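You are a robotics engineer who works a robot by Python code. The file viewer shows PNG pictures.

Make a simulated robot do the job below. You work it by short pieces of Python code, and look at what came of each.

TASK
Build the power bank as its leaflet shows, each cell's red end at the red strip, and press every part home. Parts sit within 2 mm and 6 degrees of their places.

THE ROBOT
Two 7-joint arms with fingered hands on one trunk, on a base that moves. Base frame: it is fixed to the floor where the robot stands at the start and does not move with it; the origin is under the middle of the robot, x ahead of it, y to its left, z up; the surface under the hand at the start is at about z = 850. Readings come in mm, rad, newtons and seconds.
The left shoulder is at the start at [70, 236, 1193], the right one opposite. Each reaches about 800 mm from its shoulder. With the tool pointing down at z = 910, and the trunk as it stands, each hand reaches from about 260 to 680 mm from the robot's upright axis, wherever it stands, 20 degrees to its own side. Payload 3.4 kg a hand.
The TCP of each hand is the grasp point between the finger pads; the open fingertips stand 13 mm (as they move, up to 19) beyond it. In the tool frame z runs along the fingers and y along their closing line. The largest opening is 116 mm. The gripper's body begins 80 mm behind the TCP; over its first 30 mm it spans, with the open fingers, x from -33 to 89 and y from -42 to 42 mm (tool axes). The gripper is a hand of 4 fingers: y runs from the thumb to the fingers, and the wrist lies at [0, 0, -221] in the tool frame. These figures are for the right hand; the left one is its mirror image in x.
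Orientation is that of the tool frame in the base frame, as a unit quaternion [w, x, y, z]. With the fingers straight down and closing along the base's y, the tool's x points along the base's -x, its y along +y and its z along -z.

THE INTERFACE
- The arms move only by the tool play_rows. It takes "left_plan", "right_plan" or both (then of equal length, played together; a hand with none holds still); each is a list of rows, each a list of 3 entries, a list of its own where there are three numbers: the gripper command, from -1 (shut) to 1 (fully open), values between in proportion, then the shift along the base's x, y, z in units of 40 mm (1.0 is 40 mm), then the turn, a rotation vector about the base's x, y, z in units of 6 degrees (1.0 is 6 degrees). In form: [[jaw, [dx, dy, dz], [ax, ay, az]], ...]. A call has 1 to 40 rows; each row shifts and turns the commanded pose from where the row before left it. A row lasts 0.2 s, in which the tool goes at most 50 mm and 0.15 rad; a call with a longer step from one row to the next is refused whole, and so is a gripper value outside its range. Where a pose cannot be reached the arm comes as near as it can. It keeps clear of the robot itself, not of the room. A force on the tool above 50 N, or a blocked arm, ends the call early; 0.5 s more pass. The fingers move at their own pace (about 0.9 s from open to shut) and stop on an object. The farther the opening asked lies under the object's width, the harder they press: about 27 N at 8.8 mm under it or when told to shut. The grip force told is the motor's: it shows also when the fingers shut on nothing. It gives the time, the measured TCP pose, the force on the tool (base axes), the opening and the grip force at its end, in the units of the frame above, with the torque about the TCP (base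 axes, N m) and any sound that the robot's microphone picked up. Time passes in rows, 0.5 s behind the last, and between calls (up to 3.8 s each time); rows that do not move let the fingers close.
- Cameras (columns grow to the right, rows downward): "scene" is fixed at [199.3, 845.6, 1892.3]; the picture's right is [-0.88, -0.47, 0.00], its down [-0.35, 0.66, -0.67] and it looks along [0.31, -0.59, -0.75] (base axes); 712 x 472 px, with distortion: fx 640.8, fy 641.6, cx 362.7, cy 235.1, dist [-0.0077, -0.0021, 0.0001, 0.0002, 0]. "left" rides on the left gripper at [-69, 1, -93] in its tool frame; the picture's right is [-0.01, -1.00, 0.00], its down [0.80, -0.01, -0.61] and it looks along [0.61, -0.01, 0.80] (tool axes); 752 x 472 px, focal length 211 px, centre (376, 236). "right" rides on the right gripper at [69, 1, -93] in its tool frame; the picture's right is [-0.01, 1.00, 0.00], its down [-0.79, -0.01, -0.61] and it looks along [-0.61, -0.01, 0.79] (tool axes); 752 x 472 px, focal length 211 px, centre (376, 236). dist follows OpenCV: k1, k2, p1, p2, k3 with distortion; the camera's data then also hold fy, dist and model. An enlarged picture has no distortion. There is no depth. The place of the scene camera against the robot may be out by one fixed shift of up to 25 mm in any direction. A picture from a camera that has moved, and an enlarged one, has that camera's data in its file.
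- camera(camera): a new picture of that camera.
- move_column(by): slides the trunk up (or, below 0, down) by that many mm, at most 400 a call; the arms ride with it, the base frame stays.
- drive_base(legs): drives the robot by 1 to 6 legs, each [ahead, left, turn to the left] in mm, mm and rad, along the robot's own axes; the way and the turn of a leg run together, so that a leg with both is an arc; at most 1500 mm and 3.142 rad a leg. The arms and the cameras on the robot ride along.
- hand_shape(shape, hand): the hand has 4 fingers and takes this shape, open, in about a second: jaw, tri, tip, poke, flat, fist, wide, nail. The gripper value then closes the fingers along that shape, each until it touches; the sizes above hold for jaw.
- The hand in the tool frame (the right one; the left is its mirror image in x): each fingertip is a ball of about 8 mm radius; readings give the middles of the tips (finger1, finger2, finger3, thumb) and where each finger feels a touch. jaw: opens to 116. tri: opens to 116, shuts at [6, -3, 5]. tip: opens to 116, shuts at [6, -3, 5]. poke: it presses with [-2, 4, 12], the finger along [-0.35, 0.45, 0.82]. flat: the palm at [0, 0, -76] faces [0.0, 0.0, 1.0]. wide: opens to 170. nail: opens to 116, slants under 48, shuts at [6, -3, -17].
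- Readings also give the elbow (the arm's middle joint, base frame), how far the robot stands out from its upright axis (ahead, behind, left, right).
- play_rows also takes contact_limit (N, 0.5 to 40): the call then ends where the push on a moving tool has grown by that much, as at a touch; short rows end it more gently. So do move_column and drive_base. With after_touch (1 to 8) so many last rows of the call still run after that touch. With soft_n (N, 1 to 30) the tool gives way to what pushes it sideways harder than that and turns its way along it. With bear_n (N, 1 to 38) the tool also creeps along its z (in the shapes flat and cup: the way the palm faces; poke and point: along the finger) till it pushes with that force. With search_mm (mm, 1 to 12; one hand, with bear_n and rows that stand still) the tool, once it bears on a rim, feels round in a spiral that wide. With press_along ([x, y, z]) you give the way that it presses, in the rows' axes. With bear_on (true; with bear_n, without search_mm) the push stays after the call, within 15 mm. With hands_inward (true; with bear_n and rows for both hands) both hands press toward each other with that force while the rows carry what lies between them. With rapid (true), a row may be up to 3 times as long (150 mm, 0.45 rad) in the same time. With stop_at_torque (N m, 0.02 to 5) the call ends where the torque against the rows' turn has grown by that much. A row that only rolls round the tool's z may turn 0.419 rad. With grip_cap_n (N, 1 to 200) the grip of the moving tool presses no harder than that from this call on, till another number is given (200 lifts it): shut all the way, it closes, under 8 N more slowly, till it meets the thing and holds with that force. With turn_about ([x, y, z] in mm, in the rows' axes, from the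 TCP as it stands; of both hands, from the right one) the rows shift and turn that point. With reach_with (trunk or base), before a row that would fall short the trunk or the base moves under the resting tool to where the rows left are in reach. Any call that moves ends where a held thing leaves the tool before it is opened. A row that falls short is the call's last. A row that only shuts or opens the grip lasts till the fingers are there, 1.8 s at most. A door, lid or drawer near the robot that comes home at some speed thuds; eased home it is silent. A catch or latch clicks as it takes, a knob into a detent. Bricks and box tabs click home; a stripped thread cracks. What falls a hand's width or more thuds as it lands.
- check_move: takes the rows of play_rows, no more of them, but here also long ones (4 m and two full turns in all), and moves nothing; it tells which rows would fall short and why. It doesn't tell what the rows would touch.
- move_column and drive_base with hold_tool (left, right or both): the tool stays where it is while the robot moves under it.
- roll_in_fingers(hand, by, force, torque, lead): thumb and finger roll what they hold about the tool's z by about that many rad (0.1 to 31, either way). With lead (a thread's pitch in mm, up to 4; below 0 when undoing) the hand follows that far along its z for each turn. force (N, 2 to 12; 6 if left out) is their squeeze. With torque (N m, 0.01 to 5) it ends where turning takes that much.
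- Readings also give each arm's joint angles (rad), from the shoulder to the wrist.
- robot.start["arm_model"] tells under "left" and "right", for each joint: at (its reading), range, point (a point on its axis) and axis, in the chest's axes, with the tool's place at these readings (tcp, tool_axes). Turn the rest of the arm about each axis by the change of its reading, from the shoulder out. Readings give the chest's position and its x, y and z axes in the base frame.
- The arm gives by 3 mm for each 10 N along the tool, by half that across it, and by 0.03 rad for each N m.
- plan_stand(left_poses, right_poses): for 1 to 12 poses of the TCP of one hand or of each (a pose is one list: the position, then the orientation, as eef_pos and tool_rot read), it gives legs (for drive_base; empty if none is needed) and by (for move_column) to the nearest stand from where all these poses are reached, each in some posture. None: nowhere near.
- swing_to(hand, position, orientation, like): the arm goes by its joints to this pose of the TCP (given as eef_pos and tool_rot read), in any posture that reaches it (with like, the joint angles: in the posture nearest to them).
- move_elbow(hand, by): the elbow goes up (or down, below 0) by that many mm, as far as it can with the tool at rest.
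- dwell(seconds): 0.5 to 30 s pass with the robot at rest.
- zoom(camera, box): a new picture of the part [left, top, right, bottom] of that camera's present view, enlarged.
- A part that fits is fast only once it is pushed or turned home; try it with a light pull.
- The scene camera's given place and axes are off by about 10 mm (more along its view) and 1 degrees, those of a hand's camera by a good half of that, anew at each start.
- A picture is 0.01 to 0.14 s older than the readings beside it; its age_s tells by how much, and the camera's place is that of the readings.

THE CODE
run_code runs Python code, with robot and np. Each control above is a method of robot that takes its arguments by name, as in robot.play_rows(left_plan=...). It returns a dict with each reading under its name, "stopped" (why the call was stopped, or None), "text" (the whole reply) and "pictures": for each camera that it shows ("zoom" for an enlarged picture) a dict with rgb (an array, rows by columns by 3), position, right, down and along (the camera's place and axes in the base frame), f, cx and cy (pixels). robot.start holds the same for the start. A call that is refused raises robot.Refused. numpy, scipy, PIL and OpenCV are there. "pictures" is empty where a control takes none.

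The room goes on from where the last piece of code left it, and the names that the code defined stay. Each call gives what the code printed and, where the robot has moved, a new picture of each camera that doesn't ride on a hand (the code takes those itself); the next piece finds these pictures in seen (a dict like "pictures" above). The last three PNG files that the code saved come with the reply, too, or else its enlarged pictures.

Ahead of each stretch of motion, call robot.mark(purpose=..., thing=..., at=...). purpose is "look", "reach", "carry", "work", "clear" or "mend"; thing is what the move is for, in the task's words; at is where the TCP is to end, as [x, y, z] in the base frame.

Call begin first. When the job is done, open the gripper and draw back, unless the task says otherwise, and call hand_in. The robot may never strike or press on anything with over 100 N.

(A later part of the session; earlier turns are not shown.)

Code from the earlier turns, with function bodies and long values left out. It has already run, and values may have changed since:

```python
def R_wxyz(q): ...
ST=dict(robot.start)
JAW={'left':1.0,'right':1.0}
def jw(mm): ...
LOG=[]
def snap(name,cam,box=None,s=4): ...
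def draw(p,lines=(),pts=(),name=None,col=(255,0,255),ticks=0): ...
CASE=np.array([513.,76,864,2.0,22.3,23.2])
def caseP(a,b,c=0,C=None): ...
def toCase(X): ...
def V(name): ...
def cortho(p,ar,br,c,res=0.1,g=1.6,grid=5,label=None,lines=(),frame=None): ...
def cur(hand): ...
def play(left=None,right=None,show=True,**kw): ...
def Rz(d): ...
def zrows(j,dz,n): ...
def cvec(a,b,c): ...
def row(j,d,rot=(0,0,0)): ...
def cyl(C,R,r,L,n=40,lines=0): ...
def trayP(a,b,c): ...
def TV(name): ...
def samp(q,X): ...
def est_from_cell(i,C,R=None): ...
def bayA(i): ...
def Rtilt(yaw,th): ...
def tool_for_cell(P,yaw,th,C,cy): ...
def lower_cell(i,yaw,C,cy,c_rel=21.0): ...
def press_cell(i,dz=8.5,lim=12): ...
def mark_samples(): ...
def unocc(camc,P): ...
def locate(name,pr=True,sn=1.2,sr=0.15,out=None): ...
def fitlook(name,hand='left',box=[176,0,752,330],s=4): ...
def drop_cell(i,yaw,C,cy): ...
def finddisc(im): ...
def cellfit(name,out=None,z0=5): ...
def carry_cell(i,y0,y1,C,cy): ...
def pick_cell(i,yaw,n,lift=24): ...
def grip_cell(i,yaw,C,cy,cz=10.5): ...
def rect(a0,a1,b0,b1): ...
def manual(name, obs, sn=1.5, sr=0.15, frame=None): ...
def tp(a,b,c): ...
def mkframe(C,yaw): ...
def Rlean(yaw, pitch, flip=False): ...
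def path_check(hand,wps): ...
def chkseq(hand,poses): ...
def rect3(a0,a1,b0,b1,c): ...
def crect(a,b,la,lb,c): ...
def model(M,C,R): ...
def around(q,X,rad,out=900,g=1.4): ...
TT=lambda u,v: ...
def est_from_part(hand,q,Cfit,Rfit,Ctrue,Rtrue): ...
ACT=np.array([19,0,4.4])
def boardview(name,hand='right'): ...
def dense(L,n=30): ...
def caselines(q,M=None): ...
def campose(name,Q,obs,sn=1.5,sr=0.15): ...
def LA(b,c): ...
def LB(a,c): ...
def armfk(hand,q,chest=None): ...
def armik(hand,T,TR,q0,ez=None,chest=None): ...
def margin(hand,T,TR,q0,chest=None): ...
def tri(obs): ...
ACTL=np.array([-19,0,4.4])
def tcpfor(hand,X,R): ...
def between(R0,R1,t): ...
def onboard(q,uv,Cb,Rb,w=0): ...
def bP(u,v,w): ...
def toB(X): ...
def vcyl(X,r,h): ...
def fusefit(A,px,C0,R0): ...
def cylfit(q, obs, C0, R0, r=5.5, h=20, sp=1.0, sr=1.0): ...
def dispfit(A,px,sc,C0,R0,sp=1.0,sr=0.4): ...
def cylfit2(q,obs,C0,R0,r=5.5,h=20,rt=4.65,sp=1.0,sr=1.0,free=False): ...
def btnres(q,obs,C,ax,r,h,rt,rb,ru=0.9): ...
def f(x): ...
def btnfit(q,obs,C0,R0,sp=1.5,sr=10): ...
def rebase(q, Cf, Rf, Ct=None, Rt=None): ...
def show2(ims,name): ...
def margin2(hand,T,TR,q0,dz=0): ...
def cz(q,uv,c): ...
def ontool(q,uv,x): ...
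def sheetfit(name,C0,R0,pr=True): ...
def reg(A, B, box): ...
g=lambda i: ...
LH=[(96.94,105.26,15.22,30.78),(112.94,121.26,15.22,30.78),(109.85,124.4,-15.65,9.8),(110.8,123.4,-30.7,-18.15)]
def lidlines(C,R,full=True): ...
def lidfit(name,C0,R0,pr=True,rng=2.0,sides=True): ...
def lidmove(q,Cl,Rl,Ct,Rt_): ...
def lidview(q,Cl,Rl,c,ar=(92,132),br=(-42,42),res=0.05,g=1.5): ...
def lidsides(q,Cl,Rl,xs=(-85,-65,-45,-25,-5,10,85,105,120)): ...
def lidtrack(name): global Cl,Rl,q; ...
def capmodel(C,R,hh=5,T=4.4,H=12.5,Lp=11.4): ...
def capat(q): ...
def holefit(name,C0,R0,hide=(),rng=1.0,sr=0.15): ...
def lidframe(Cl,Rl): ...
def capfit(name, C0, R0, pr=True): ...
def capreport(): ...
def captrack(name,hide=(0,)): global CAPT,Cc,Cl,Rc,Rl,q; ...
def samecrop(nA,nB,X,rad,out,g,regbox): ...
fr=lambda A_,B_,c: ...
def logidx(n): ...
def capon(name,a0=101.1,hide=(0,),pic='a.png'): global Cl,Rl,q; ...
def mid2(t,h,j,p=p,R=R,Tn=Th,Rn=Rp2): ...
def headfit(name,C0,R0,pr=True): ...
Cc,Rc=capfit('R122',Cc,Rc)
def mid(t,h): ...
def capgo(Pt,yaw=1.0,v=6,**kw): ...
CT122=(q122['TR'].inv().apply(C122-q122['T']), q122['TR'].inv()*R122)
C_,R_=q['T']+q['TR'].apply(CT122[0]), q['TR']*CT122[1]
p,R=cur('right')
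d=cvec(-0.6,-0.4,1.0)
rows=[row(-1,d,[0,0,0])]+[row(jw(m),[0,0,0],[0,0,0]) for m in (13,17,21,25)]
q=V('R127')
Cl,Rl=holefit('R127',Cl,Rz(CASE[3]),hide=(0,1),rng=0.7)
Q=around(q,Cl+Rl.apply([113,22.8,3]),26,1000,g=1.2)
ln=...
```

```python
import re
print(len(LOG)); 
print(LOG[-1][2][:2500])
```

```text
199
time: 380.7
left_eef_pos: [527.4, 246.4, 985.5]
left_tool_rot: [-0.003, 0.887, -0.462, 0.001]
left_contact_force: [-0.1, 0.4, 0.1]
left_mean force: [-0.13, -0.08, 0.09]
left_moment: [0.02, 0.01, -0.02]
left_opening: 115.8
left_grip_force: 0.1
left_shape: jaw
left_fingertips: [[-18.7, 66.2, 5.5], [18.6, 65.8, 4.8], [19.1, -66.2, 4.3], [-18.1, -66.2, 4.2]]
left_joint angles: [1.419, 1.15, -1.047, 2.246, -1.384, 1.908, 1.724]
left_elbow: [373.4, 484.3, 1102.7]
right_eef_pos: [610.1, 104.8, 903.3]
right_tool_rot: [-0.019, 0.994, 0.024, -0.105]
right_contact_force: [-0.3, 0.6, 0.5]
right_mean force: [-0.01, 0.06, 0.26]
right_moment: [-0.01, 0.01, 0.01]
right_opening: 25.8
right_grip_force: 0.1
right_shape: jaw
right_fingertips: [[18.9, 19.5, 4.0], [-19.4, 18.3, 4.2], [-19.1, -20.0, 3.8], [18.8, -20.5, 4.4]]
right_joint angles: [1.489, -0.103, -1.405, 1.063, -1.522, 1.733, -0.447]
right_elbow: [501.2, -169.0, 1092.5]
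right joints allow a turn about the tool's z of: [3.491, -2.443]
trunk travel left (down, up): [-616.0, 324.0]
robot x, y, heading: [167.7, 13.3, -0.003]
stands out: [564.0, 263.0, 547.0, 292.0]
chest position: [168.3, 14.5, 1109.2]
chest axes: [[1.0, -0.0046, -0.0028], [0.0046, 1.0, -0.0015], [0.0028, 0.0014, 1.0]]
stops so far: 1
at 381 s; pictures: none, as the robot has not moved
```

```python
def fld(t,k):
    m=re.search(r'^'+re.escape(k)+r': (.*)$',t,re.M); return m.group(1) if m else None
for i,(a,kw,t) in enumerate(LOG):
    if not t: continue
    h=fld(t,'heard')
    out=[]
    big=False
    for hd in ('left','right'):
        if hd+'_plan' not in a: continue
        F=eval(fld(t,hd+'_contact_force')); rows=a[hd+'_plan']
        dz=sum(w[1][2] for w in rows)*40
        if abs(F[2])>4 or kw.get('contact_limit',0)>=5 or 'bear_n' in kw: big=True
        out.append(f"{hd[0]} z={eval(fld(t,hd+'_eef_pos'))[2]} jaw {rows[0][0]:.2f}->{rows[-1][0]:.2f} n={len(rows)} dz={dz:.1f} F={F} open={fld(t,hd+'_opening')} g={fld(t,hd+'_grip_force')} touch={fld(t,hd+'_touch')}")
    if h or big: print(i,'t',fld(t,'time'),kw,'STOP' if 'stopped in' in t else '','HEARD '+h if h else '','\n     ',' | '.join(out))
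```

```text
5 t 11.0 {'contact_limit': 5}   
      l z=882.0 jaw -1.00->-1.00 n=7 dz=-12.8 F=[0.6, -0.8, 1.7] open=10.8 g=26.5 touch=[[-19.2, 1.4, 1.5], [18.2, 1.5, 2.2], [18.8, -1.9, 1.2], [-18.7, -1.9, 1.8]]
6 t 12.8 {'contact_limit': 14}  HEARD snap 
      l z=880.6 jaw -1.00->-1.00 n=8 dz=-6.0 F=[-1.9, 2.1, 12.7] open=10.7 g=26.9 touch=[[-19.4, 1.2, 1.8], [18.4, 1.2, 3.1], [18.6, -1.7, 0.7], [-18.5, -2.5, 0.8]]
8 t 14.9 {}  HEARD pop 
      l z=883.7 jaw -1.00->-1.00 n=4 dz=3.0 F=[0.5, 0.2, -0.9] open=10.8 g=27.5 touch=[[-18.6, -0.3, 0.4], [18.9, 0.7, 2.8], [18.1, -1.6, 1.5], [-18.8, -1.3, 0.6]]
10 t 17.5 {'contact_limit': 5}  HEARD snap 
      l z=880.8 jaw -1.00->-1.00 n=7 dz=-13.5 F=[-1.4, 0.8, 2.4] open=10.5 g=26.8 touch=[[-17.9, 0.4, 0.6], [19.1, 1.5, 2.1], [17.6, -1.2, 0.5], [-19.5, -2.0, 1.2]]
17 t 28.4 {'contact_limit': 5} STOP  
      l z=889.3 jaw -1.00->-1.00 n=8 dz=-13.0 F=[0.8, -0.4, 2.2] open=0.5 g=26.8 touch=[[-20.1, 2.0, 2.4], [19.7, 2.1, 3.5], [18.8, 0.6, 3.4], [-18.9, 0.1, 3.5]]
18 t 30.5 {'contact_limit': 5} STOP  
      l z=881.9 jaw -1.00->-1.00 n=9 dz=-9.3 F=[0.3, 0.9, 1.3] open=0.5 g=27.1 touch=[[-17.8, 3.1, 3.5], [19.6, 2.2, 4.0], [19.5, 0.9, 3.9], [-17.7, -1.0, 4.5]]
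19 t 32.1 {'contact_limit': 12} STOP  
      l z=881.6 jaw -1.00->-1.00 n=6 dz=-7.0 F=[-0.6, 1.3, 2.1] open=0.6 g=27.7 touch=[[-18.5, 2.7, 3.4], [19.1, 3.1, 4.3], [19.3, -0.7, 3.7], [-18.0, -0.5, 4.0]]
22 t 36.5 {'contact_limit': 9}  HEARD snap 
      l z=893.2 jaw -0.79->-0.79 n=7 dz=-6.8 F=[-0.2, -1.3, 8.4] open=12.2 g=0.0 touch=[-, -, [19.4, -13.7, 11.8], [-17.0, -13.9, 11.6]]
24 t 42.1 {}   
      l z=881.5 jaw -0.58->-0.78 n=3 dz=-1.6 F=[0.4, 0.5, 11.2] open=16.4 g=5.4 touch=[[-17.9, 4.6, 7.9], [21.1, 5.7, 7.5], [16.4, -6.4, 7.9], [-20.0, -7.2, 7.6]]
30 t 52.8 {'grip_cap_n': 8}  HEARD snap 
      l z=886.4 jaw -0.72->-0.97 n=6 dz=-2.5 F=[0.4, 0.4, 5.9] open=0.1 g=5.2 touch=[[-17.0, 5.3, 10.0], [20.3, 6.5, 9.8], -, [-19.7, -4.5, 11.1]]
36 t 67.1 {'grip_cap_n': 8}  HEARD snap 
      l z=887.0 jaw -0.72->-0.97 n=6 dz=-3.4 F=[0.6, 0.1, 8.3] open=0.0 g=5.0 touch=[[-17.9, 5.4, 10.8], [19.0, 5.0, 10.7], [18.3, -4.4, 10.5], [-19.1, -5.0, 11.0]]
42 t 81.0 {'grip_cap_n': 8}  HEARD snap 
      l z=886.1 jaw -0.72->-0.97 n=6 dz=-4.0 F=[0.9, -0.3, 7.5] open=0.0 g=5.0 touch=[[-17.4, 6.4, 11.2], [18.5, 7.2, 10.3], [17.7, -2.6, 11.3], [-20.1, -3.7, 10.1]]
51 t 98.0 {'grip_cap_n': 8}  HEARD snap 
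      l z=887.1 jaw -0.72->-0.97 n=6 dz=-3.8 F=[0.0, 1.2, 9.0] open=1.0 g=4.6 touch=[[-19.4, 6.0, 10.6], [17.9, 5.7, 11.2], [20.0, -5.3, 10.0], [-17.7, -5.0, 9.9]]
54 t 109.4 {'grip_cap_n': 8}   
      l z=872.5 jaw -0.55->-1.00 n=5 dz=-4.4 F=[-4.1, -0.1, 6.9] open=16.2 g=0.1 touch=[[-18.5, 9.5, 5.8], [18.7, 17.0, 13.7], -, [-18.1, -8.9, 4.0]]
59 t 118.3 {'grip_cap_n': 8}  HEARD snap 
      l z=887.3 jaw -0.72->-0.97 n=6 dz=-4.0 F=[0.5, 0.2, 5.6] open=0.0 g=5.1 touch=[[-19.9, 4.7, 10.2], [17.1, 5.4, 10.8], [20.0, -5.1, 11.9], -]
61 t 122.7 {'grip_cap_n': 8}   
      l z=872.4 jaw -0.55->-1.00 n=5 dz=-4.9 F=[-1.5, 0.3, 5.4] open=14.1 g=0.2 touch=[[-18.9, 17.4, 14.1], [18.5, 8.2, 5.3], -, [-17.5, -10.9, 4.3]]
66 t 131.4 {'grip_cap_n': 8}  HEARD snap 
      l z=888.3 jaw -0.72->-0.97 n=6 dz=-4.8 F=[0.7, 0.4, 8.5] open=0.0 g=5.1 touch=[[-20.1, 6.2, 10.1], [15.7, 6.0, 11.4], [21.1, -4.7, 10.9], [-16.0, -4.2, 11.5]]
72 t 147.4 {'grip_cap_n': 8}  HEARD snap 
      l z=886.3 jaw -0.72->-0.97 n=6 dz=-3.3 F=[0.5, -0.5, 7.9] open=2.1 g=4.4 touch=[[-18.5, 5.5, 9.6], [18.7, 5.5, 10.8], [18.6, -6.2, 10.7], [-18.6, -5.4, 9.8]]
78 t 162.9 {'grip_cap_n': 8}  HEARD snap 
      l z=887.7 jaw -0.72->-0.97 n=6 dz=-2.8 F=[-1.4, 0.3, 10.7] open=0.9 g=5.4 touch=[[-19.2, 5.7, 10.8], [19.2, 4.8, 10.8], [19.2, -4.6, 11.9], [-18.4, -6.4, 10.4]]
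89 t 188.6 {'contact_limit': 7} STOP HEARD snap 
      r z=895.2 jaw -1.00->-1.00 n=5 dz=-5.0 F=[0.5, 1.0, 0.0] open=7.9 g=14.5 touch=[[18.8, 7.1, 3.7], -, -, [19.8, -6.7, 4.4]]
101 t 211.5 {'contact_limit': 7} STOP HEARD snap 
      l z=890.9 jaw -1.00->-1.00 n=6 dz=-8.0 F=[-0.1, 2.2, 2.5] open=0.0 g=10.5 touch=None
108 t 224.7 {'contact_limit': 7} STOP HEARD snap 
      r z=897.0 jaw -1.00->-1.00 n=6 dz=-9.0 F=[-1.1, -0.4, 3.2] open=0.0 g=9.7 touch=None
119 t 244.7 {'contact_limit': 6} STOP HEARD snap 
      l z=894.1 jaw -1.00->-1.00 n=5 dz=-5.0 F=[-0.3, -0.2, 0.1] open=4.6 g=9.6 touch=[[-17.0, 6.0, 3.4], -, -, [-18.2, -4.4, 5.1]]
126 t 257.9 {'contact_limit': 7} STOP HEARD snap 
      r z=901.1 jaw -1.00->-1.00 n=6 dz=-9.0 F=[-0.2, 1.1, 2.0] open=0.0 g=11.3 touch=None
132 t 268.6 {}   
      r z=870.9 jaw 0.12->0.12 n=5 dz=-2.4 F=[-1.0, 0.6, 5.6] open=64.7 g=0.1 touch=[[17.8, 43.7, 12.7], [-18.7, 42.5, 12.1], [-19.1, -42.5, 12.0], [19.6, -45.2, 12.5]]
133 t 269.6 {'grip_cap_n': 14}   
      r z=870.8 jaw -0.14->-0.14 n=4 dz=0.0 F=[-1.0, -0.2, 5.6] open=57.7 g=14.0 touch=[[19.2, 32.2, 5.0], [-19.4, 32.3, 4.5], [-19.0, -32.0, 5.1], [18.3, -31.6, 5.4]]
137 t 275.5 {'grip_cap_n': 6}   
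      r z=878.7 jaw -0.14->-1.00 n=5 dz=-1.2 F=[-0.8, 0.4, 6.7] open=40.1 g=6.3 touch=[[15.9, 30.9, 12.7], [-21.8, 31.3, 13.1], [-15.8, -30.6, 12.6], [16.3, -30.4, 11.5]]
142 t 283.4 {}  HEARD pop, pop 
      r z=893.4 jaw -0.34->-0.07 n=5 dz=0.0 F=[0.0, 10.2, 1.7] open=52.5 g=0.0 touch=[[23.2, 35.2, 11.8], [-14.2, 38.3, 12.0], -, -]
150 t 299.3 {'contact_limit': 14} STOP HEARD snap, snap 
      r z=893.3 jaw 0.00->0.00 n=10 dz=-11.0 F=[-0.2, -0.2, 2.9] open=58.3 g=0.1 touch=[[19.0, 35.6, 12.4], [-19.2, 36.0, 12.7], [-19.5, -36.0, 13.1], [19.1, -35.9, 11.9]]
152 t 304.2 {'contact_limit': 9} STOP  
      r z=895.0 jaw -0.66->-0.66 n=9 dz=-11.0 F=[0.2, -0.1, 3.6] open=19.9 g=0.1 touch=[[18.9, 20.5, 13.8], [-18.8, 19.1, 14.7], [-19.4, -20.2, 14.5], -]
153 t 305.5 {}   
      r z=892.1 jaw -0.66->-0.66 n=6 dz=-3.9 F=[1.4, 0.8, 10.2] open=21.3 g=0.0 touch=[[17.4, 18.0, 13.8], [-19.2, 18.1, 12.8], [-20.0, -18.8, 13.0], [17.9, -18.6, 13.8]]
154 t 306.4 {}   
      r z=893.4 jaw -0.66->-0.66 n=4 dz=-3.4 F=[1.2, -1.1, 20.5] open=19.4 g=0.1 touch=[[17.6, 20.1, 14.3], [-20.1, 19.1, 13.9], [-19.6, -19.8, 13.7], [17.7, -19.4, 14.2]]
164 t 324.2 {'contact_limit': 10} STOP  
      r z=883.0 jaw -1.00->-1.00 n=6 dz=-6.5 F=[0.5, 0.1, 3.8] open=74.7 g=12.6 touch=[[19.0, 38.2, 5.1], [-18.9, 38.0, 4.3], [-18.8, -39.9, 5.6], [18.5, -41.1, 3.9]]
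165 t 327.2 {}  HEARD snap 
      r z=901.8 jaw 0.38->-0.41 n=9 dz=19.0 F=[0.1, 0.4, 0.1] open=33.8 g=0.1 touch=None
166 t 329.5 {'contact_limit': 18} STOP  
      r z=898.8 jaw -0.41->-0.41 n=9 dz=-13.5 F=[-0.5, 0.5, 3.4] open=34.0 g=0.1 touch=[[19.3, 26.6, 13.9], [-18.0, 27.1, 13.7], [-16.8, -26.8, 13.6], -]
177 t 346.6 {}   
      r z=903.3 jaw -1.00->-1.00 n=5 dz=-1.4 F=[0.7, -0.3, 4.7] open=13.9 g=7.9 touch=[[21.0, 10.6, 5.8], -, -, [19.3, -11.2, 6.1]]
183 t 354.8 {'contact_limit': 8} STOP  
      r z=909.9 jaw -1.00->-1.00 n=9 dz=-12.0 F=[-0.3, -0.8, 2.3] open=0.0 g=5.5 touch=None
184 t 355.6 {}   
      r z=909.5 jaw -1.00->-1.00 n=4 dz=-3.2 F=[-0.5, -0.4, 8.7] open=0.0 g=5.8 touch=None
185 t 356.5 {}   
      r z=908.9 jaw -1.00->-1.00 n=4 dz=-3.6 F=[-1.4, -2.8, 15.7] open=0.0 g=6.2 touch=[[22.0, 3.9, 10.0], -, -, -]
190 t 367.6 {'grip_cap_n': 8}  HEARD snap 
      r z=896.8 jaw -0.72->-0.41 n=15 dz=-8.1 F=[0.2, -0.4, -1.1] open=32.8 g=0.0 touch=None
at 381 s; pictures: none, as the robot has not moved
```

```python
p,R=cur('right')
A=Rl.inv().apply(q['T']+q['TR'].apply(ACT)-Cl)
d=np.array([114.5,31.0,20.5])-A; print(d)
robot.mark(purpose='work',thing='second cap',at=[float(x) for x in p+cvec(d[0],d[1],15.0-A[2])])
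Z=[0,0,0]
rows=[row(jw(25),cvec(0,0,4),Z),row(jw(25),cvec(d[0]*.2,d[1]*.15,5),Z),row(jw(14),cvec(d[0]*.4,d[1]*.4,d[2]-9),Z),row(-1,cvec(d[0]*.4,d[1]*.45,0),Z),row(-1,Z,Z)]
r=play(right=rows,grip_cap_n=8)
snap('R128','right')
q=V('R128')
Cl,Rl=holefit('R128',Cl,Rz(CASE[3]),hide=(0,1),rng=2.2); Cl,Rl=holefit('R128',Cl,Rz(CASE[3]),hide=(0,1),rng=0.7)
print('ACT',Rl.inv().apply(q['T']+q['TR'].apply(ACT)-Cl))
Q=around(q,Cl+Rl.apply([113,22.8,3]),30,1000,g=1.2)
ln=capmodel(Cl+Rl.apply([117.1,22.8,5.5]),Rl,5.5,4.4,12.4)[:2]+capmodel(Cl+Rl.apply([100.9,22.4,5.5]),Rl,5.5,4.4,12.4)[:2]
snap('L128','left')
show2([draw(Q,ln+lidlines(Cl,Rl)),around(V('L128'),caseP(112,24,32),30,1000)['rgb']],'f.png')
```

```text
[-2.97174496 10.17107985 11.25610566]
t=382.3 stopped=None
  left pos [527.4, 246.3, 985.5] ypr [ 1.2497e+02 -6.0000e-02 -3.6000e-01] F [-0.8, 0.7, 0.6] M [-0.03, 0.02, -0.01] open 115.8 grip 0.0 elbow [373.4, 484.3, 1102.7]
  right pos [608.0, 112.7, 914.7] ypr [-176.97  -12.     -2.51] F [0.4, -0.1, 0.6] M [0.0, -0.03, 0.03] open 0.0 grip 0.1 elbow [501.6, -159.6, 1097.1]
  * right joints allow a turn about the tool's z of : [3.491, -2.443]
  est right [608.  112.9 914.2] case [96.9 30.2 52.7] reading in case [96.9 30.  53.2]
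pos(case) [110.83   1.79  24.7 ] ypr(case) [ 0.01 -0.03  0.  ] sd [0.16 0.11 0.29 0.14 0.15 0.12]
 res [ 0.06  0.11  0.11  0.06  0.05 -0.   -0.   -0.   -0.01 -0.01 -0.01 -0.01
 -0.04  0.01 -0.04  0.01  0.02  0.07  0.07  0.07 -2.25 -2.25  0.07  0.07
  0.07  0.03 -0.03 -0.03 -0.03 -0.03]
pos(case) [110.93   1.79  24.91] ypr(case) [ 0.04 -0.03  0.03] sd [0.16 0.11 0.28 0.14 0.15 0.12]
 res [ 0.06 -0.    0.07  0.02 -0.03 -0.08 -0.04 -0.01  0.03  0.01  0.01 -0.01
 -0.03 -0.04 -0.03 -0.04 -0.05 -0.03  0.   -0.04  0.03  0.01  0.03  0.06
  0.09  0.02  0.08  0.02 -0.06 -0.02  0.03 -0.03]
ACT [113.95947378  30.90265147  20.57054121]
at 382 s; pictures: scene, f.png
```

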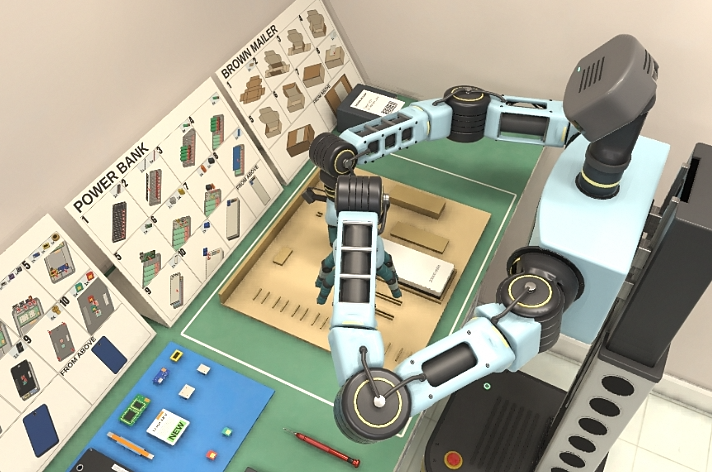

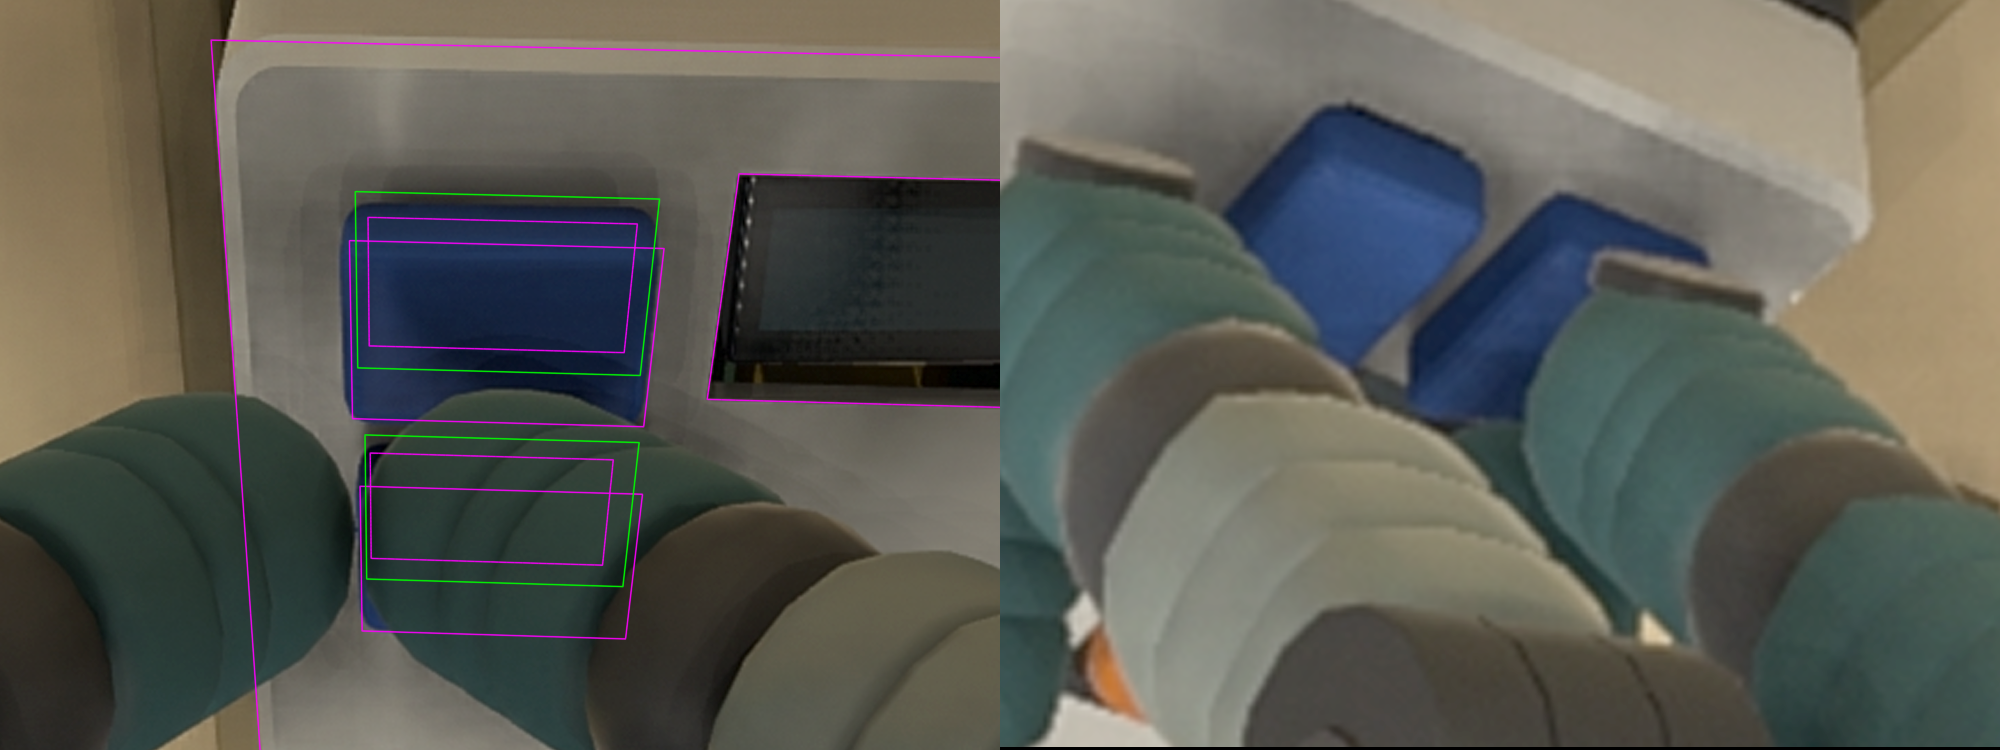

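```python
p,R=cur('right')
robot.mark(purpose='work',thing='second cap',at=[float(x) for x in p+cvec(1.2,0,-6)])
rows=[row(-1,cvec(1.2,0,-3),Z)]+zrows(-1,-9,9)
r=play(right=rows,contact_limit=12)
snap('R129','right'); snap('L129','left')
q=V('R129')
Cl,Rl=holefit('R129',Cl,Rz(CASE[3]),hide=(0,1),rng=2.2); Cl,Rl=holefit('R129',Cl,Rz(CASE[3]),hide=(0,1),rng=0.7)
print('ACT',Rl.inv().apply(q['T']+q['TR'].apply(ACT)-Cl))
Q=around(q,Cl+Rl.apply([113,22.8,3]),30,1000,g=1.2)
ln=capmodel(Cl+Rl.apply([117.1,22.8,5.5]),Rl,5.5,4.4,12.4)[:2]
show2([draw(Q,ln+lidlines(Cl,Rl)),around(V('L129'),caseP(112,24,32),30,1000)['rgb']],'g.png')
```

```text
t=385.0 stopped=stopped in row 10 (right hand): the force on the tool changed by as much as was asked; the commanded pose now lies on the row's line, as far along as the tool got
  left pos [527.3, 246.4, 985.6] ypr [ 1.2497e+02 -6.0000e-02 -3.6000e-01] F [-0.6, 0.2, -0.9] M [-0.01, 0.0, -0.02] open 115.8 grip 0.0 elbow [373.4, 484.3, 1102.7]
  right pos [609.1, 113.4, 909.6] ypr [-177.01  -11.31   -2.25] F [0.0, -0.1, 3.7] M [0.02, -0.06, -0.05] open 0.0 grip 8.1 elbow [502.4, -159.3, 1098.0]
  * right joints allow a turn about the tool's z of : [3.491, -2.443]
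  * stopped in row 10 (right hand) : the force on the tool changed by as much as was asked; the commanded pose now lies on the row's line, as far along as the tool got
  est right [609.1 113.4 909.6] case [98.1 30.7 48.1] reading in case [98.1 30.7 48.1]
pos(case) [109.48   0.83  23.91] ypr(case) [ 0.02 -0.01 -0.01] sd [0.18 0.11 0.29 0.14 0.15 0.12]
 res [ 0.14  0.14  0.15  0.15  0.08  0.03  0.08  0.03 -0.02 -0.02 -0.02 -0.02
 -0.    0.    0.    0.    0.16  0.11  0.12  0.12 -2.16 -2.15 -2.21 -2.15
  0.07  0.03  0.07  0.03 -0.06 -0.01 -0.01 -0.01]
pos(case) [109.73   0.84  24.28] ypr(case) [ 0.01 -0.01  0.01] sd [0.17 0.11 0.27 0.14 0.15 0.12]
 res [ 0.04  0.06  0.02 -0.01 -0.03 -0.07 -0.03  0.02  0.   -0.01  0.   -0.01
  0.01  0.    0.    0.   -0.01 -0.01 -0.06 -0.04  0.06  0.05  0.02 -0.
  0.04  0.08  0.04 -0.   -0.06 -0.02 -0.06 -0.01]
ACT [116.07743991  30.39907229  15.41450501]
at 385 s; pictures: scene, g.png
```

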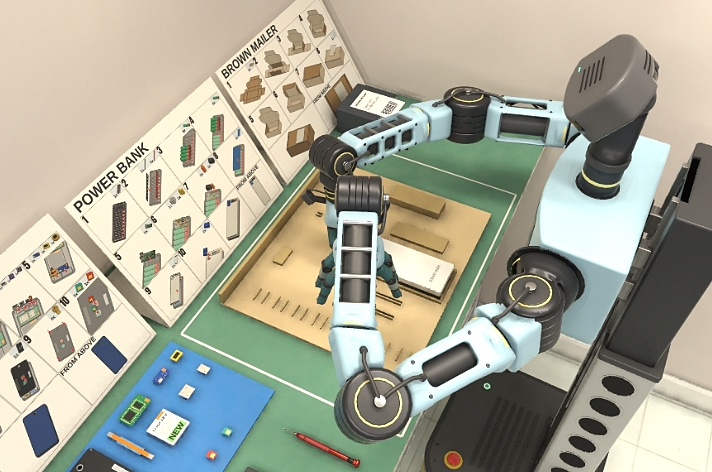

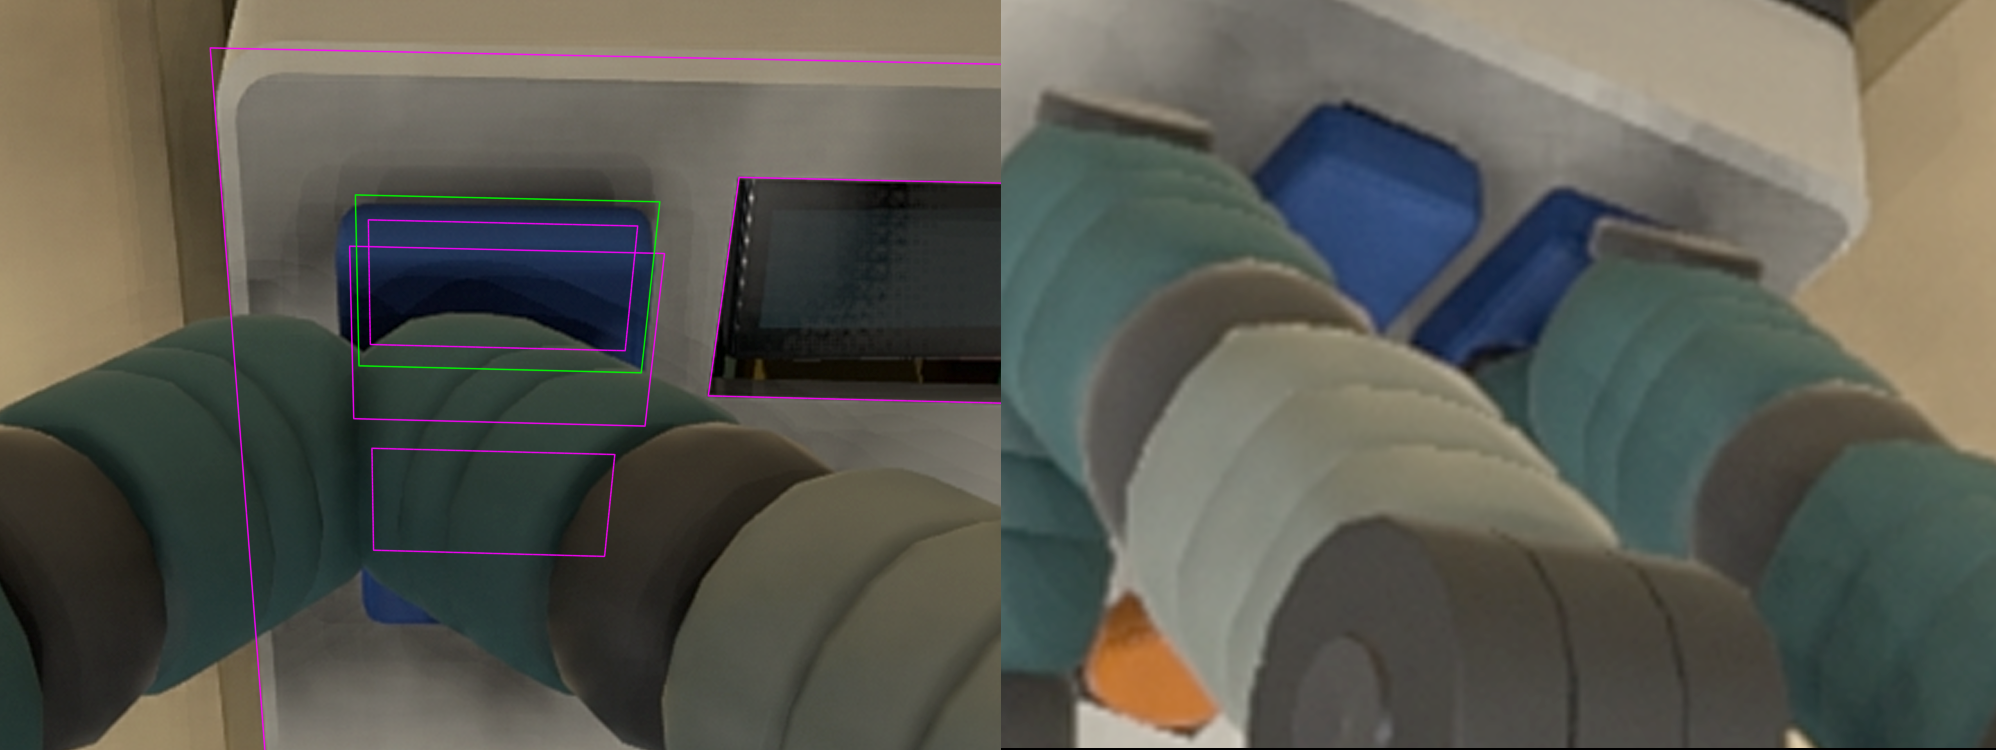

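```python
for i in list(range(163,167))+list(range(182,191)):
    a,kw,t=LOG[i]; rows=a['right_plan']
    print(i,'t',fld(t,'time'),kw,'STOP' if 'stopped in' in t else '',fld(t,'heard'),'pos',fld(t,'right_eef_pos'),'F',fld(t,'right_contact_force'),'mean',fld(t,'right_mean force'),'open',fld(t,'right_opening'),'g',fld(t,'right_grip_force'),'touch',fld(t,'right_touch'),'tips',fld(t,'right_fingertips'))
    print('     ',[(round((w[0]+1)*58),tuple(np.round(np.array(w[1])*40,1).tolist())) for w in rows])
```

```text
163 t 322.4 {'contact_limit': 3} STOP None pos [556.1, 79.6, 883.8] F [-1.4, 1.4, -0.1] mean None open 74.7 g 11.7 touch [[19.7, 37.8, 5.2], [-19.1, 38.1, 4.2], [-18.7, -40.8, 5.6], [18.1, -41.1, 4.7]] tips [[19.5, 42.8, 5.7], [-19.0, 43.0, 6.0], [-19.1, -45.9, 4.4], [19.2, -46.3, 5.1]]
      [(0, (0.4, -0.1, -0.5)), (0, (0.0, 0.0, -0.9)), (0, (0.0, 0.0, -0.9)), (0, (0.0, 0.0, -0.9)), (0, (0.0, 0.0, -0.9)), (0, (0.0, 0.0, -0.9)), (0, (0.0, 0.0, -0.9))]
164 t 324.2 {'contact_limit': 10} STOP None pos [555.0, 80.3, 883.0] F [0.5, 0.1, 3.8] mean None open 74.7 g 12.6 touch [[19.0, 38.2, 5.1], [-18.9, 38.0, 4.3], [-18.8, -39.9, 5.6], [18.5, -41.1, 3.9]] tips [[19.5, 42.8, 5.7], [-19.0, 43.0, 6.0], [-19.1, -45.9, 4.4], [19.2, -46.3, 5.1]]
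      [(0, (-0.5, 0.5, -0.5)), (0, (0.0, 0.0, -1.2)), (0, (0.0, 0.0, -1.2)), (0, (0.0, 0.0, -1.2)), (0, (0.0, 0.0, -1.2)), (0, (0.0, 0.0, -1.2))]
165 t 327.2 {}  snap pos [529.0, 80.5, 901.8] F [0.1, 0.4, 0.1] mean None open 33.8 g 0.1 touch None tips [[19.0, 22.3, 4.9], [-19.1, 22.3, 4.1], [-18.6, -22.0, 4.2], [18.9, -25.1, 3.8]]
      [(80, (0.0, 0.0, 0.5)), (88, (0.0, 0.0, 0.0)), (92, (0.0, 0.0, 4.0)), (92, (-3.0, -0.1, 9.0)), (88, (-8.0, -0.3, 8.0)), (66, (-9.0, -0.3, 2.5)), (46, (-6.0, -0.2, 0.0)), (34, (0.0, 0.0, -2.0)), (34, (0.0, 0.0, -3.0))]
166 t 329.5 {'contact_limit': 18} STOP None pos [528.0, 79.1, 898.8] F [-0.5, 0.5, 3.4] mean None open 34.0 g 0.1 touch [[19.3, 26.6, 13.9], [-18.0, 27.1, 13.7], [-16.8, -26.8, 13.6], -] tips [[18.7, 24.8, 5.5], [-18.9, 25.4, 5.1], [-18.9, -24.7, 4.5], [19.7, -26.0, 4.6]]
      [(34, (0.0, 0.0, -1.5)), (34, (0.0, 0.0, -1.5)), (34, (0.0, 0.0, -1.5)), (34, (0.0, 0.0, -1.5)), (34, (0.0, 0.0, -1.5)), (34, (0.0, 0.0, -1.5)), (34, (0.0, 0.0, -1.5)), (34, (0.0, 0.0, -1.5)), (34, (0.0, 0.0, -1.5))]
182 t 352.9 {'grip_cap_n': 6}  None pos [593.7, 104.6, 912.2] F [0.2, -0.5, 0.2] mean None open 0.0 g 6.0 touch None tips [[19.7, 5.9, 4.6], [-18.6, 5.6, 5.6], [-18.8, -6.2, 5.2], [19.3, -5.5, 4.3]]
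      [(25, (-0.2, 0.2, 4.0)), (18, (-0.2, 0.2, 4.0)), (8, (0.0, 0.0, 0.5)), (0, (0.0, 0.0, 0.0))]
183 t 354.8 {'contact_limit': 8} STOP None pos [594.5, 104.6, 909.9] F [-0.3, -0.8, 2.3] mean None open 0.0 g 5.5 touch None tips [[19.7, 5.9, 4.6], [-18.6, 5.6, 5.6], [-18.8, -6.2, 5.2], [19.3, -5.5, 4.3]]
      [(0, (0.0, 0.0, -1.3)), (0, (0.0, 0.0, -1.3)), (0, (0.0, 0.0, -1.3)), (0, (0.0, 0.0, -1.3)), (0, (0.0, 0.0, -1.3)), (0, (0.0, 0.0, -1.3)), (0, (0.0, 0.0, -1.3)), (0, (0.0, 0.0, -1.3)), (0, (0.0, 0.0, -1.3))]
184 t 355.6 {}  None pos [594.7, 104.5, 909.5] F [-0.5, -0.4, 8.7] mean [-0.55, -0.66, 8.3] open 0.0 g 5.8 touch None tips [[19.7, 5.9, 4.6], [-18.6, 5.6, 5.6], [-18.8, -6.2, 5.2], [19.3, -5.5, 4.3]]
      [(0, (0.0, 0.0, -1.6)), (0, (0.0, 0.0, -1.6)), (0, (0.0, 0.0, 0.0)), (0, (0.0, 0.0, 0.0))]
185 t 356.5 {}  None pos [594.6, 104.5, 908.9] F [-1.4, -2.8, 15.7] mean [-0.02, -1.49, 16.78] open 0.0 g 6.2 touch [[22.0, 3.9, 10.0], -, -, -] tips [[19.7, 5.9, 4.6], [-18.6, 5.6, 5.6], [-18.8, -6.2, 5.2], [19.3, -5.5, 4.3]]
      [(0, (0.0, 0.0, -1.8)), (0, (0.0, 0.0, -1.8)), (0, (0.0, 0.0, 0.0)), (0, (0.0, 0.0, 0.0))]
186 t 357.9 {}  None pos [594.0, 104.9, 923.5] F [0.1, -0.4, -0.2] mean None open 30.3 g 0.0 touch None tips [[18.9, 22.0, 3.8], [-18.7, 22.7, 5.2], [-18.9, -23.4, 5.8], [19.0, -22.6, 4.4]]
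      [(0, (0.0, 0.0, 5.0)), (0, (0.0, 0.0, 7.0)), (14, (0.0, 0.0, 6.0)), (30, (0.0, 0.0, 3.0))]
187 t 359.3 {'contact_limit': 3}  None pos [594.9, 103.7, 904.8] F [-1.1, -0.1, -0.2] mean None open 20.7 g 0.1 touch None tips [[19.0, 18.9, 4.1], [-18.6, 17.9, 4.1], [-19.2, -17.6, 4.9], [18.9, -18.8, 4.8]]
      [(29, (0.0, -0.1, -1.6)), (27, (0.0, -0.3, -4.6)), (24, (0.0, -0.3, -5.4)), (22, (0.0, -0.3, -4.6)), (21, (0.0, -0.1, -1.6))]
188 t 361.7 {'contact_limit': 1.5} STOP None pos [594.8, 99.4, 905.7] F [-0.6, 0.5, 0.3] mean None open 21.8 g 0.2 touch [-, -, -, [18.7, -14.7, 8.9]] tips [[19.3, 19.0, 4.7], [-18.6, 17.9, 4.1], [-19.2, -17.6, 4.9], [18.9, -19.0, 3.7]]
      [(21, (0.0, -0.7, 0.0)), (21, (0.0, -0.7, 0.0)), (21, (0.0, -0.7, 0.0)), (21, (0.0, -0.7, 0.0)), (21, (0.0, -0.7, 0.0)), (21, (0.0, -0.7, 0.0)), (21, (0.0, -0.7, 0.0)), (21, (0.0, -0.7, 0.0))]
189 t 363.5 {'grip_cap_n': 2.5}  None pos [594.5, 104.4, 906.7] F [0.5, -0.4, 1.3] mean [-0.18, 0.1, 0.47] open 11.2 g 2.5 touch [[19.6, 9.3, 9.4], -, -, [20.4, -8.8, 10.0]] tips [[19.6, 10.8, 4.1], [-19.3, 8.4, 2.6], [-19.5, -10.0, 2.6], [18.5, -11.3, 3.5]]
      [(21, (-0.1, 3.1, -0.1)), (17, (-0.1, 3.1, -0.1)), (13, (0.0, 0.0, 0.0)), (9, (0.0, 0.0, 0.0))]
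190 t 367.6 {'grip_cap_n': 8}  snap pos [746.0, -37.0, 896.8] F [0.2, -0.4, -1.1] mean None open 32.8 g 0.0 touch None tips [[18.8, 24.7, 4.7], [-18.7, 26.3, 4.9], [-19.2, -25.0, 5.8], [18.3, -24.9, 4.0]]
      [(16, (0.0, 0.0, 0.0)), (20, (0.0, 0.0, 0.0)), (22, (1.7, -1.9, 6.7)), (26, (9.6, -10.2, 5.5)), (28, (12.8, -13.5, 0.5)), (30, (12.8, -13.5, 0.5)), (33, (12.8, -13.5, 0.4)), (34, (13.3, -13.0, -0.9)), (34, (13.9, -12.5, -2.3)), (34, (13.9, -12.5, -2.4)), (34, (13.9, -12.5, -2.4)), (34, (13.9, -12.5, -2.4)), (34, (14.1, -12.0, -4.1)), (34, (12.9, -10.3, -5.3)), (34, (4.6, -3.7, -1.9))]
at 385 s; pictures: none, as the robot has not moved
```

```python
print(LH)
ims=[]
for n in ('R127','R128','R129'):
    qq=V(n); C1,R1=holefit(n,Cl,Rz(CASE[3]),hide=(0,1),rng=2.5); C1,R1=holefit(n,C1,Rz(CASE[3]),hide=(0,1),rng=0.7)
    ims.append(cortho(qq,(92,126),(10,36),4.0,0.04,1.5,1,frame=lidframe(C1,R1),lines=[[(a-5.7,13.7),(a+5.7,13.7),(a+5.7,31.1),(a-5.7,31.1),(a-5.7,13.7)] for a in (100.9,116.9)]))
print([i.shape for i in ims])
show2(ims,'h.png')
```

```text
[(96.94, 105.26, 15.22, 30.78), (112.94, 121.26, 15.22, 30.78), (109.85, 124.4, -15.65, 9.8), (110.8, 123.4, -30.7, -18.15)]
pos(case) [109.99   2.74  23.58] ypr(case) [-0.04  0.   -0.02] sd [0.17 0.09 0.27 0.15 0.15 0.14]
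 res [ 0.02  0.01  0.01 -0.05  0.03  0.02  0.02  0.01 -0.01 -0.01 -0.01 -0.02
  0.02  0.02  0.02 -0.56  0.03  0.08  0.08]
pos(case) [110.09   2.74  23.69] ypr(case) [0.04 0.   0.03] sd [0.17 0.09 0.27 0.14 0.15 0.13]
 res [ 0.06  0.03  0.03 -0.01  0.01 -0.03 -0.01  0.03 -0.01 -0.03 -0.05  0.01
 -0.   -0.06 -0.03  0.01  0.01 -0.02  0.01  0.05 -0.01  0.02]
pos(case) [110.86   1.73  24.8 ] ypr(case) [ 0.04 -0.03  0.02] sd [0.16 0.11 0.28 0.14 0.15 0.12]
 res [ 2.32 -0.04 -0.04 -0.04 -0.04 -0.04  0.02  0.02  0.03 -0.05 -0.04 -0.04
 -0.03  0.   -0.05 -0.05 -0.05  0.    0.    0.    0.01  0.05  0.05  0.06
  0.06 -0.05  0.    0.01 -0.05]
pos(case) [110.93   1.79  24.91] ypr(case) [ 0.04 -0.03  0.03] sd [0.16 0.11 0.28 0.14 0.15 0.12]
 res [-0.02  0.01  0.08  0.03 -0.02 -0.07 -0.04 -0.    0.03  0.02  0.01 -0.02
 -0.02 -0.04 -0.04 -0.05 -0.04 -0.02  0.01 -0.03  0.02  0.02  0.03  0.06
  0.09  0.03  0.08  0.02 -0.06 -0.01  0.02 -0.02]
pos(case) [109.59   0.77  24.08] ypr(case) [ 0.01 -0.02  0.01] sd [0.17 0.11 0.27 0.14 0.15 0.13]
 res [ 0.02  0.02  0.02 -0.03 -0.02 -0.02 -0.02  0.01  0.01  0.01  0.03 -0.02
 -0.02 -0.02 -0.01 -0.01 -0.01 -0.01  0.02  0.02  0.02  0.02  0.06  0.06
  0.06  0.01 -0.08 -0.03 -0.03 -0.03]
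pos(case) [109.73   0.84  24.28] ypr(case) [ 0.01 -0.01  0.01] sd [0.17 0.11 0.27 0.14 0.15 0.12]
 res [ 0.04  0.06  0.01 -0.02 -0.03 -0.07 -0.03  0.02 -0.01 -0.   -0.   -0.01
  0.03  0.01 -0.    0.   -0.02 -0.02 -0.06 -0.05  0.07  0.05  0.05 -0.01
  0.04  0.09  0.03 -0.01 -0.07 -0.01 -0.05 -0.02]
[(850, 650, 3), (850, 650, 3), (850, 650, 3)]
at 385 s; pictures: h.png
```

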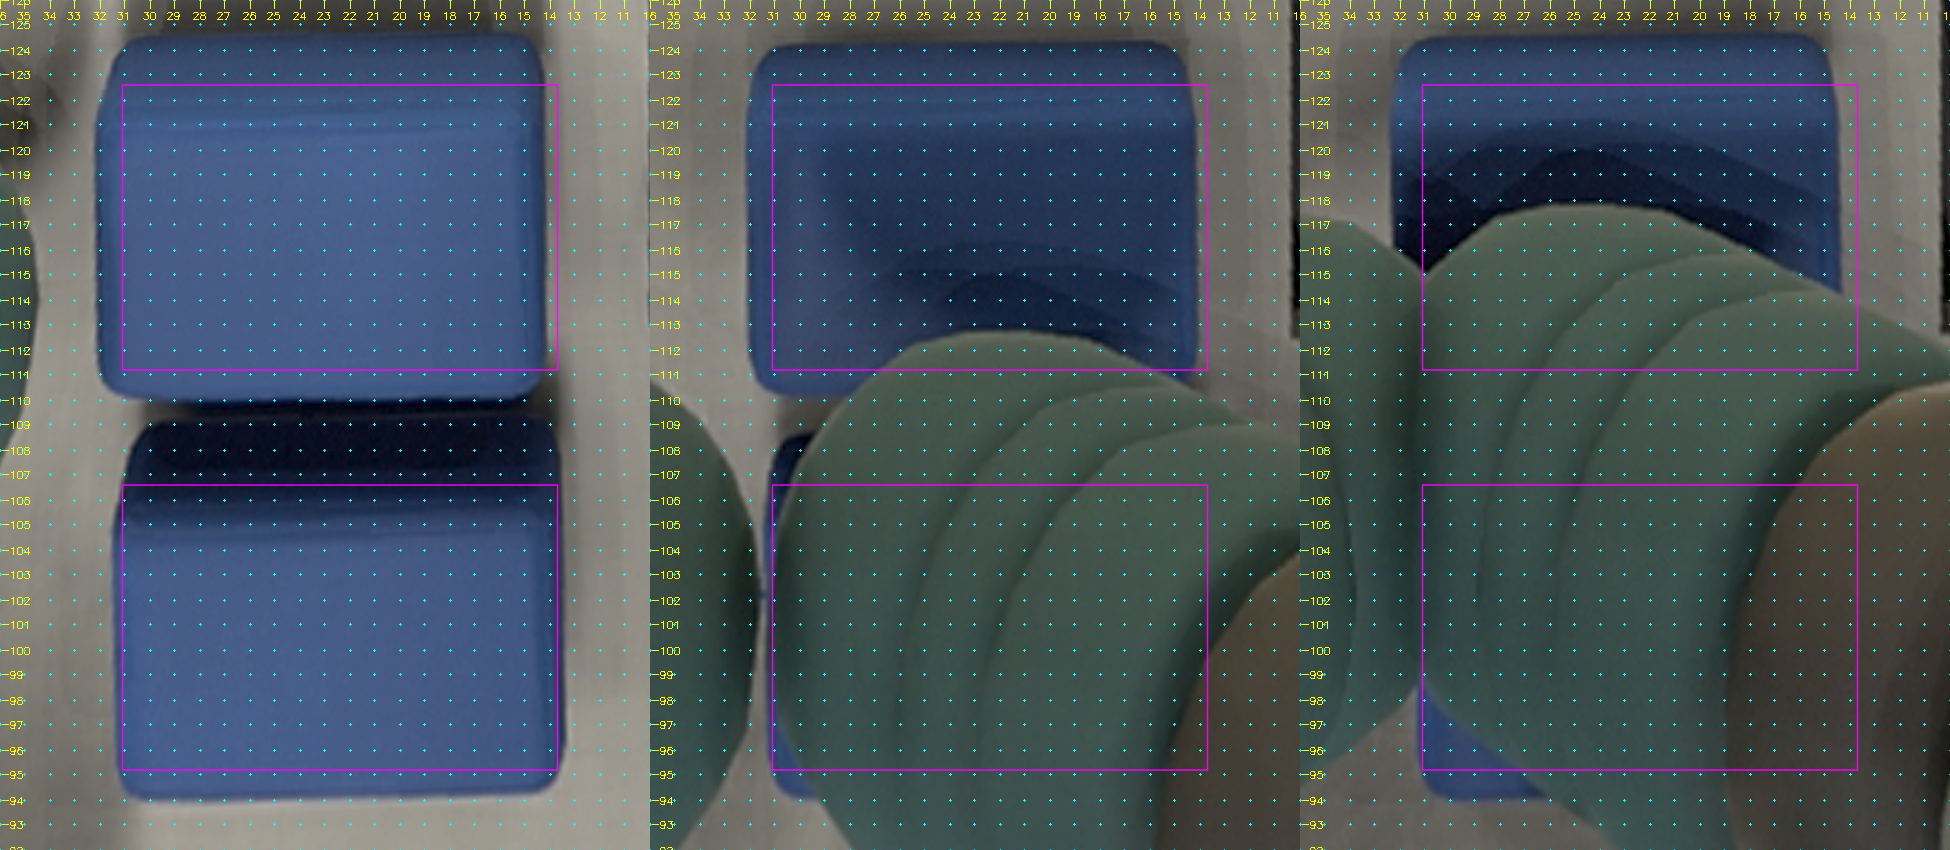

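```python
for i in list(range(98,103))+list(range(105,110))+list(range(122,128)):
    a,kw,t=LOG[i]
    for hd in ('left','right'):
        if hd+'_plan' not in a: continue
        rows=a[hd+'_plan']; p=np.array(eval(fld(t,hd+'_eef_pos'))); R=R_wxyz(eval(fld(t,hd+'_tool_rot')))
        X=p+R.apply(ACT if hd=='right' else ACTL)
        print(i,hd,fld(t,'time'),kw,'STOP' if 'stopped in' in t else '',fld(t,'heard'),'ACT',np.round(toCase(X),1),'y axis',np.round(R.apply([0,1,0]),2),'z axis',np.round(R.apply([0,0,1]),2),'F',fld(t,hd+'_contact_force'),'open',fld(t,hd+'_opening'),'touch',fld(t,hd+'_touch'))
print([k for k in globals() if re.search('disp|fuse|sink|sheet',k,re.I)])
```

```text
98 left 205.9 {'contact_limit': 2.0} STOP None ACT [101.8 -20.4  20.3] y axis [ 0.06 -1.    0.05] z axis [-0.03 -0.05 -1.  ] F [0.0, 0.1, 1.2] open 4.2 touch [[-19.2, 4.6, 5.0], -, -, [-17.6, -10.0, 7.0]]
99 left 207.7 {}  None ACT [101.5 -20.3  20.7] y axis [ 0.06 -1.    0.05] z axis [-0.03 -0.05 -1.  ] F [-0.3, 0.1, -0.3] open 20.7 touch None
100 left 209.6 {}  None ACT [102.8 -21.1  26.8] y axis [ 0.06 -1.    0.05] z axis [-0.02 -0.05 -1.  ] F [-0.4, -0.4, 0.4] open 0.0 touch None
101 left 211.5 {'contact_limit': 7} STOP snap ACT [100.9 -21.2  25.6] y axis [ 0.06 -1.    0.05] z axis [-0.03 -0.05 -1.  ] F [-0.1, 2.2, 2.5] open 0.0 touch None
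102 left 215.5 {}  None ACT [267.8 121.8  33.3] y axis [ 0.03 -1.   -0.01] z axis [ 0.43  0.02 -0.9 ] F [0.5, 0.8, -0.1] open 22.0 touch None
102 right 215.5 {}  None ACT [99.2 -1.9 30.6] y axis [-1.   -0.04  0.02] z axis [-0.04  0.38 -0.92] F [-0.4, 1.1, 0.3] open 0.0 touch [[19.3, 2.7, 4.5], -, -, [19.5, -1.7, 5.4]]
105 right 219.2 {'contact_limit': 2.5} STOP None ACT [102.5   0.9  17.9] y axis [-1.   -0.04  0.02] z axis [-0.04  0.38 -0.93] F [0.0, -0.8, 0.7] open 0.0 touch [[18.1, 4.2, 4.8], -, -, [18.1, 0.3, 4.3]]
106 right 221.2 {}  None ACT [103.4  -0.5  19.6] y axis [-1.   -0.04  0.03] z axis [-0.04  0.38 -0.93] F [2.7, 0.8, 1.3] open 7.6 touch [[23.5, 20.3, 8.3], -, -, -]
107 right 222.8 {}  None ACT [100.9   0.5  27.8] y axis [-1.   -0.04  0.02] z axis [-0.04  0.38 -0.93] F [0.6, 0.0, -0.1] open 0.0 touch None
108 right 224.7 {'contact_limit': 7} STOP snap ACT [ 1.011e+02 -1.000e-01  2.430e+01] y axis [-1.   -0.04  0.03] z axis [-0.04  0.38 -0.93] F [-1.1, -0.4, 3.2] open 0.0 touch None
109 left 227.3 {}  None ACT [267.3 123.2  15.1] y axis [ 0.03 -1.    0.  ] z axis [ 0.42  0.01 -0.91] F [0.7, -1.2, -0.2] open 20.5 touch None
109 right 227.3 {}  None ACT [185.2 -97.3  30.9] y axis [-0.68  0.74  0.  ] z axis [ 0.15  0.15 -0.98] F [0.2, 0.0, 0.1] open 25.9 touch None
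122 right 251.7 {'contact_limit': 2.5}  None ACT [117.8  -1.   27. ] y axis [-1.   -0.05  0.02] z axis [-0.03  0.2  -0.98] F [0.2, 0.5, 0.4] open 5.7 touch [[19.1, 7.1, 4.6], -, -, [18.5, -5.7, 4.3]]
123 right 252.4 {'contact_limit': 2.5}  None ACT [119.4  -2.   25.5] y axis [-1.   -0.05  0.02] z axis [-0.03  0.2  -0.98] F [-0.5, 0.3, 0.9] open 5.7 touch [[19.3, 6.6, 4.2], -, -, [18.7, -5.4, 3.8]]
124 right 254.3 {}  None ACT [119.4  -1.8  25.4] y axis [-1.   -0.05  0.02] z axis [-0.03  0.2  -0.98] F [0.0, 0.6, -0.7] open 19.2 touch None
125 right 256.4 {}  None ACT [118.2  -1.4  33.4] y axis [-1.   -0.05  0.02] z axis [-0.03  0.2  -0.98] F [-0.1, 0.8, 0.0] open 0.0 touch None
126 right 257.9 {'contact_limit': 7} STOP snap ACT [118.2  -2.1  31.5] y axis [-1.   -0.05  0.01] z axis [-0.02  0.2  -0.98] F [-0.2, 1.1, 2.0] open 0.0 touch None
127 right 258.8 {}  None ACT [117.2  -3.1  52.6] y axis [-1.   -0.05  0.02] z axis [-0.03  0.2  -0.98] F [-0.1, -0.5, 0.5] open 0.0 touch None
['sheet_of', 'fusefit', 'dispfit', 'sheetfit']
at 385 s; pictures: none, as the robot has not moved
```

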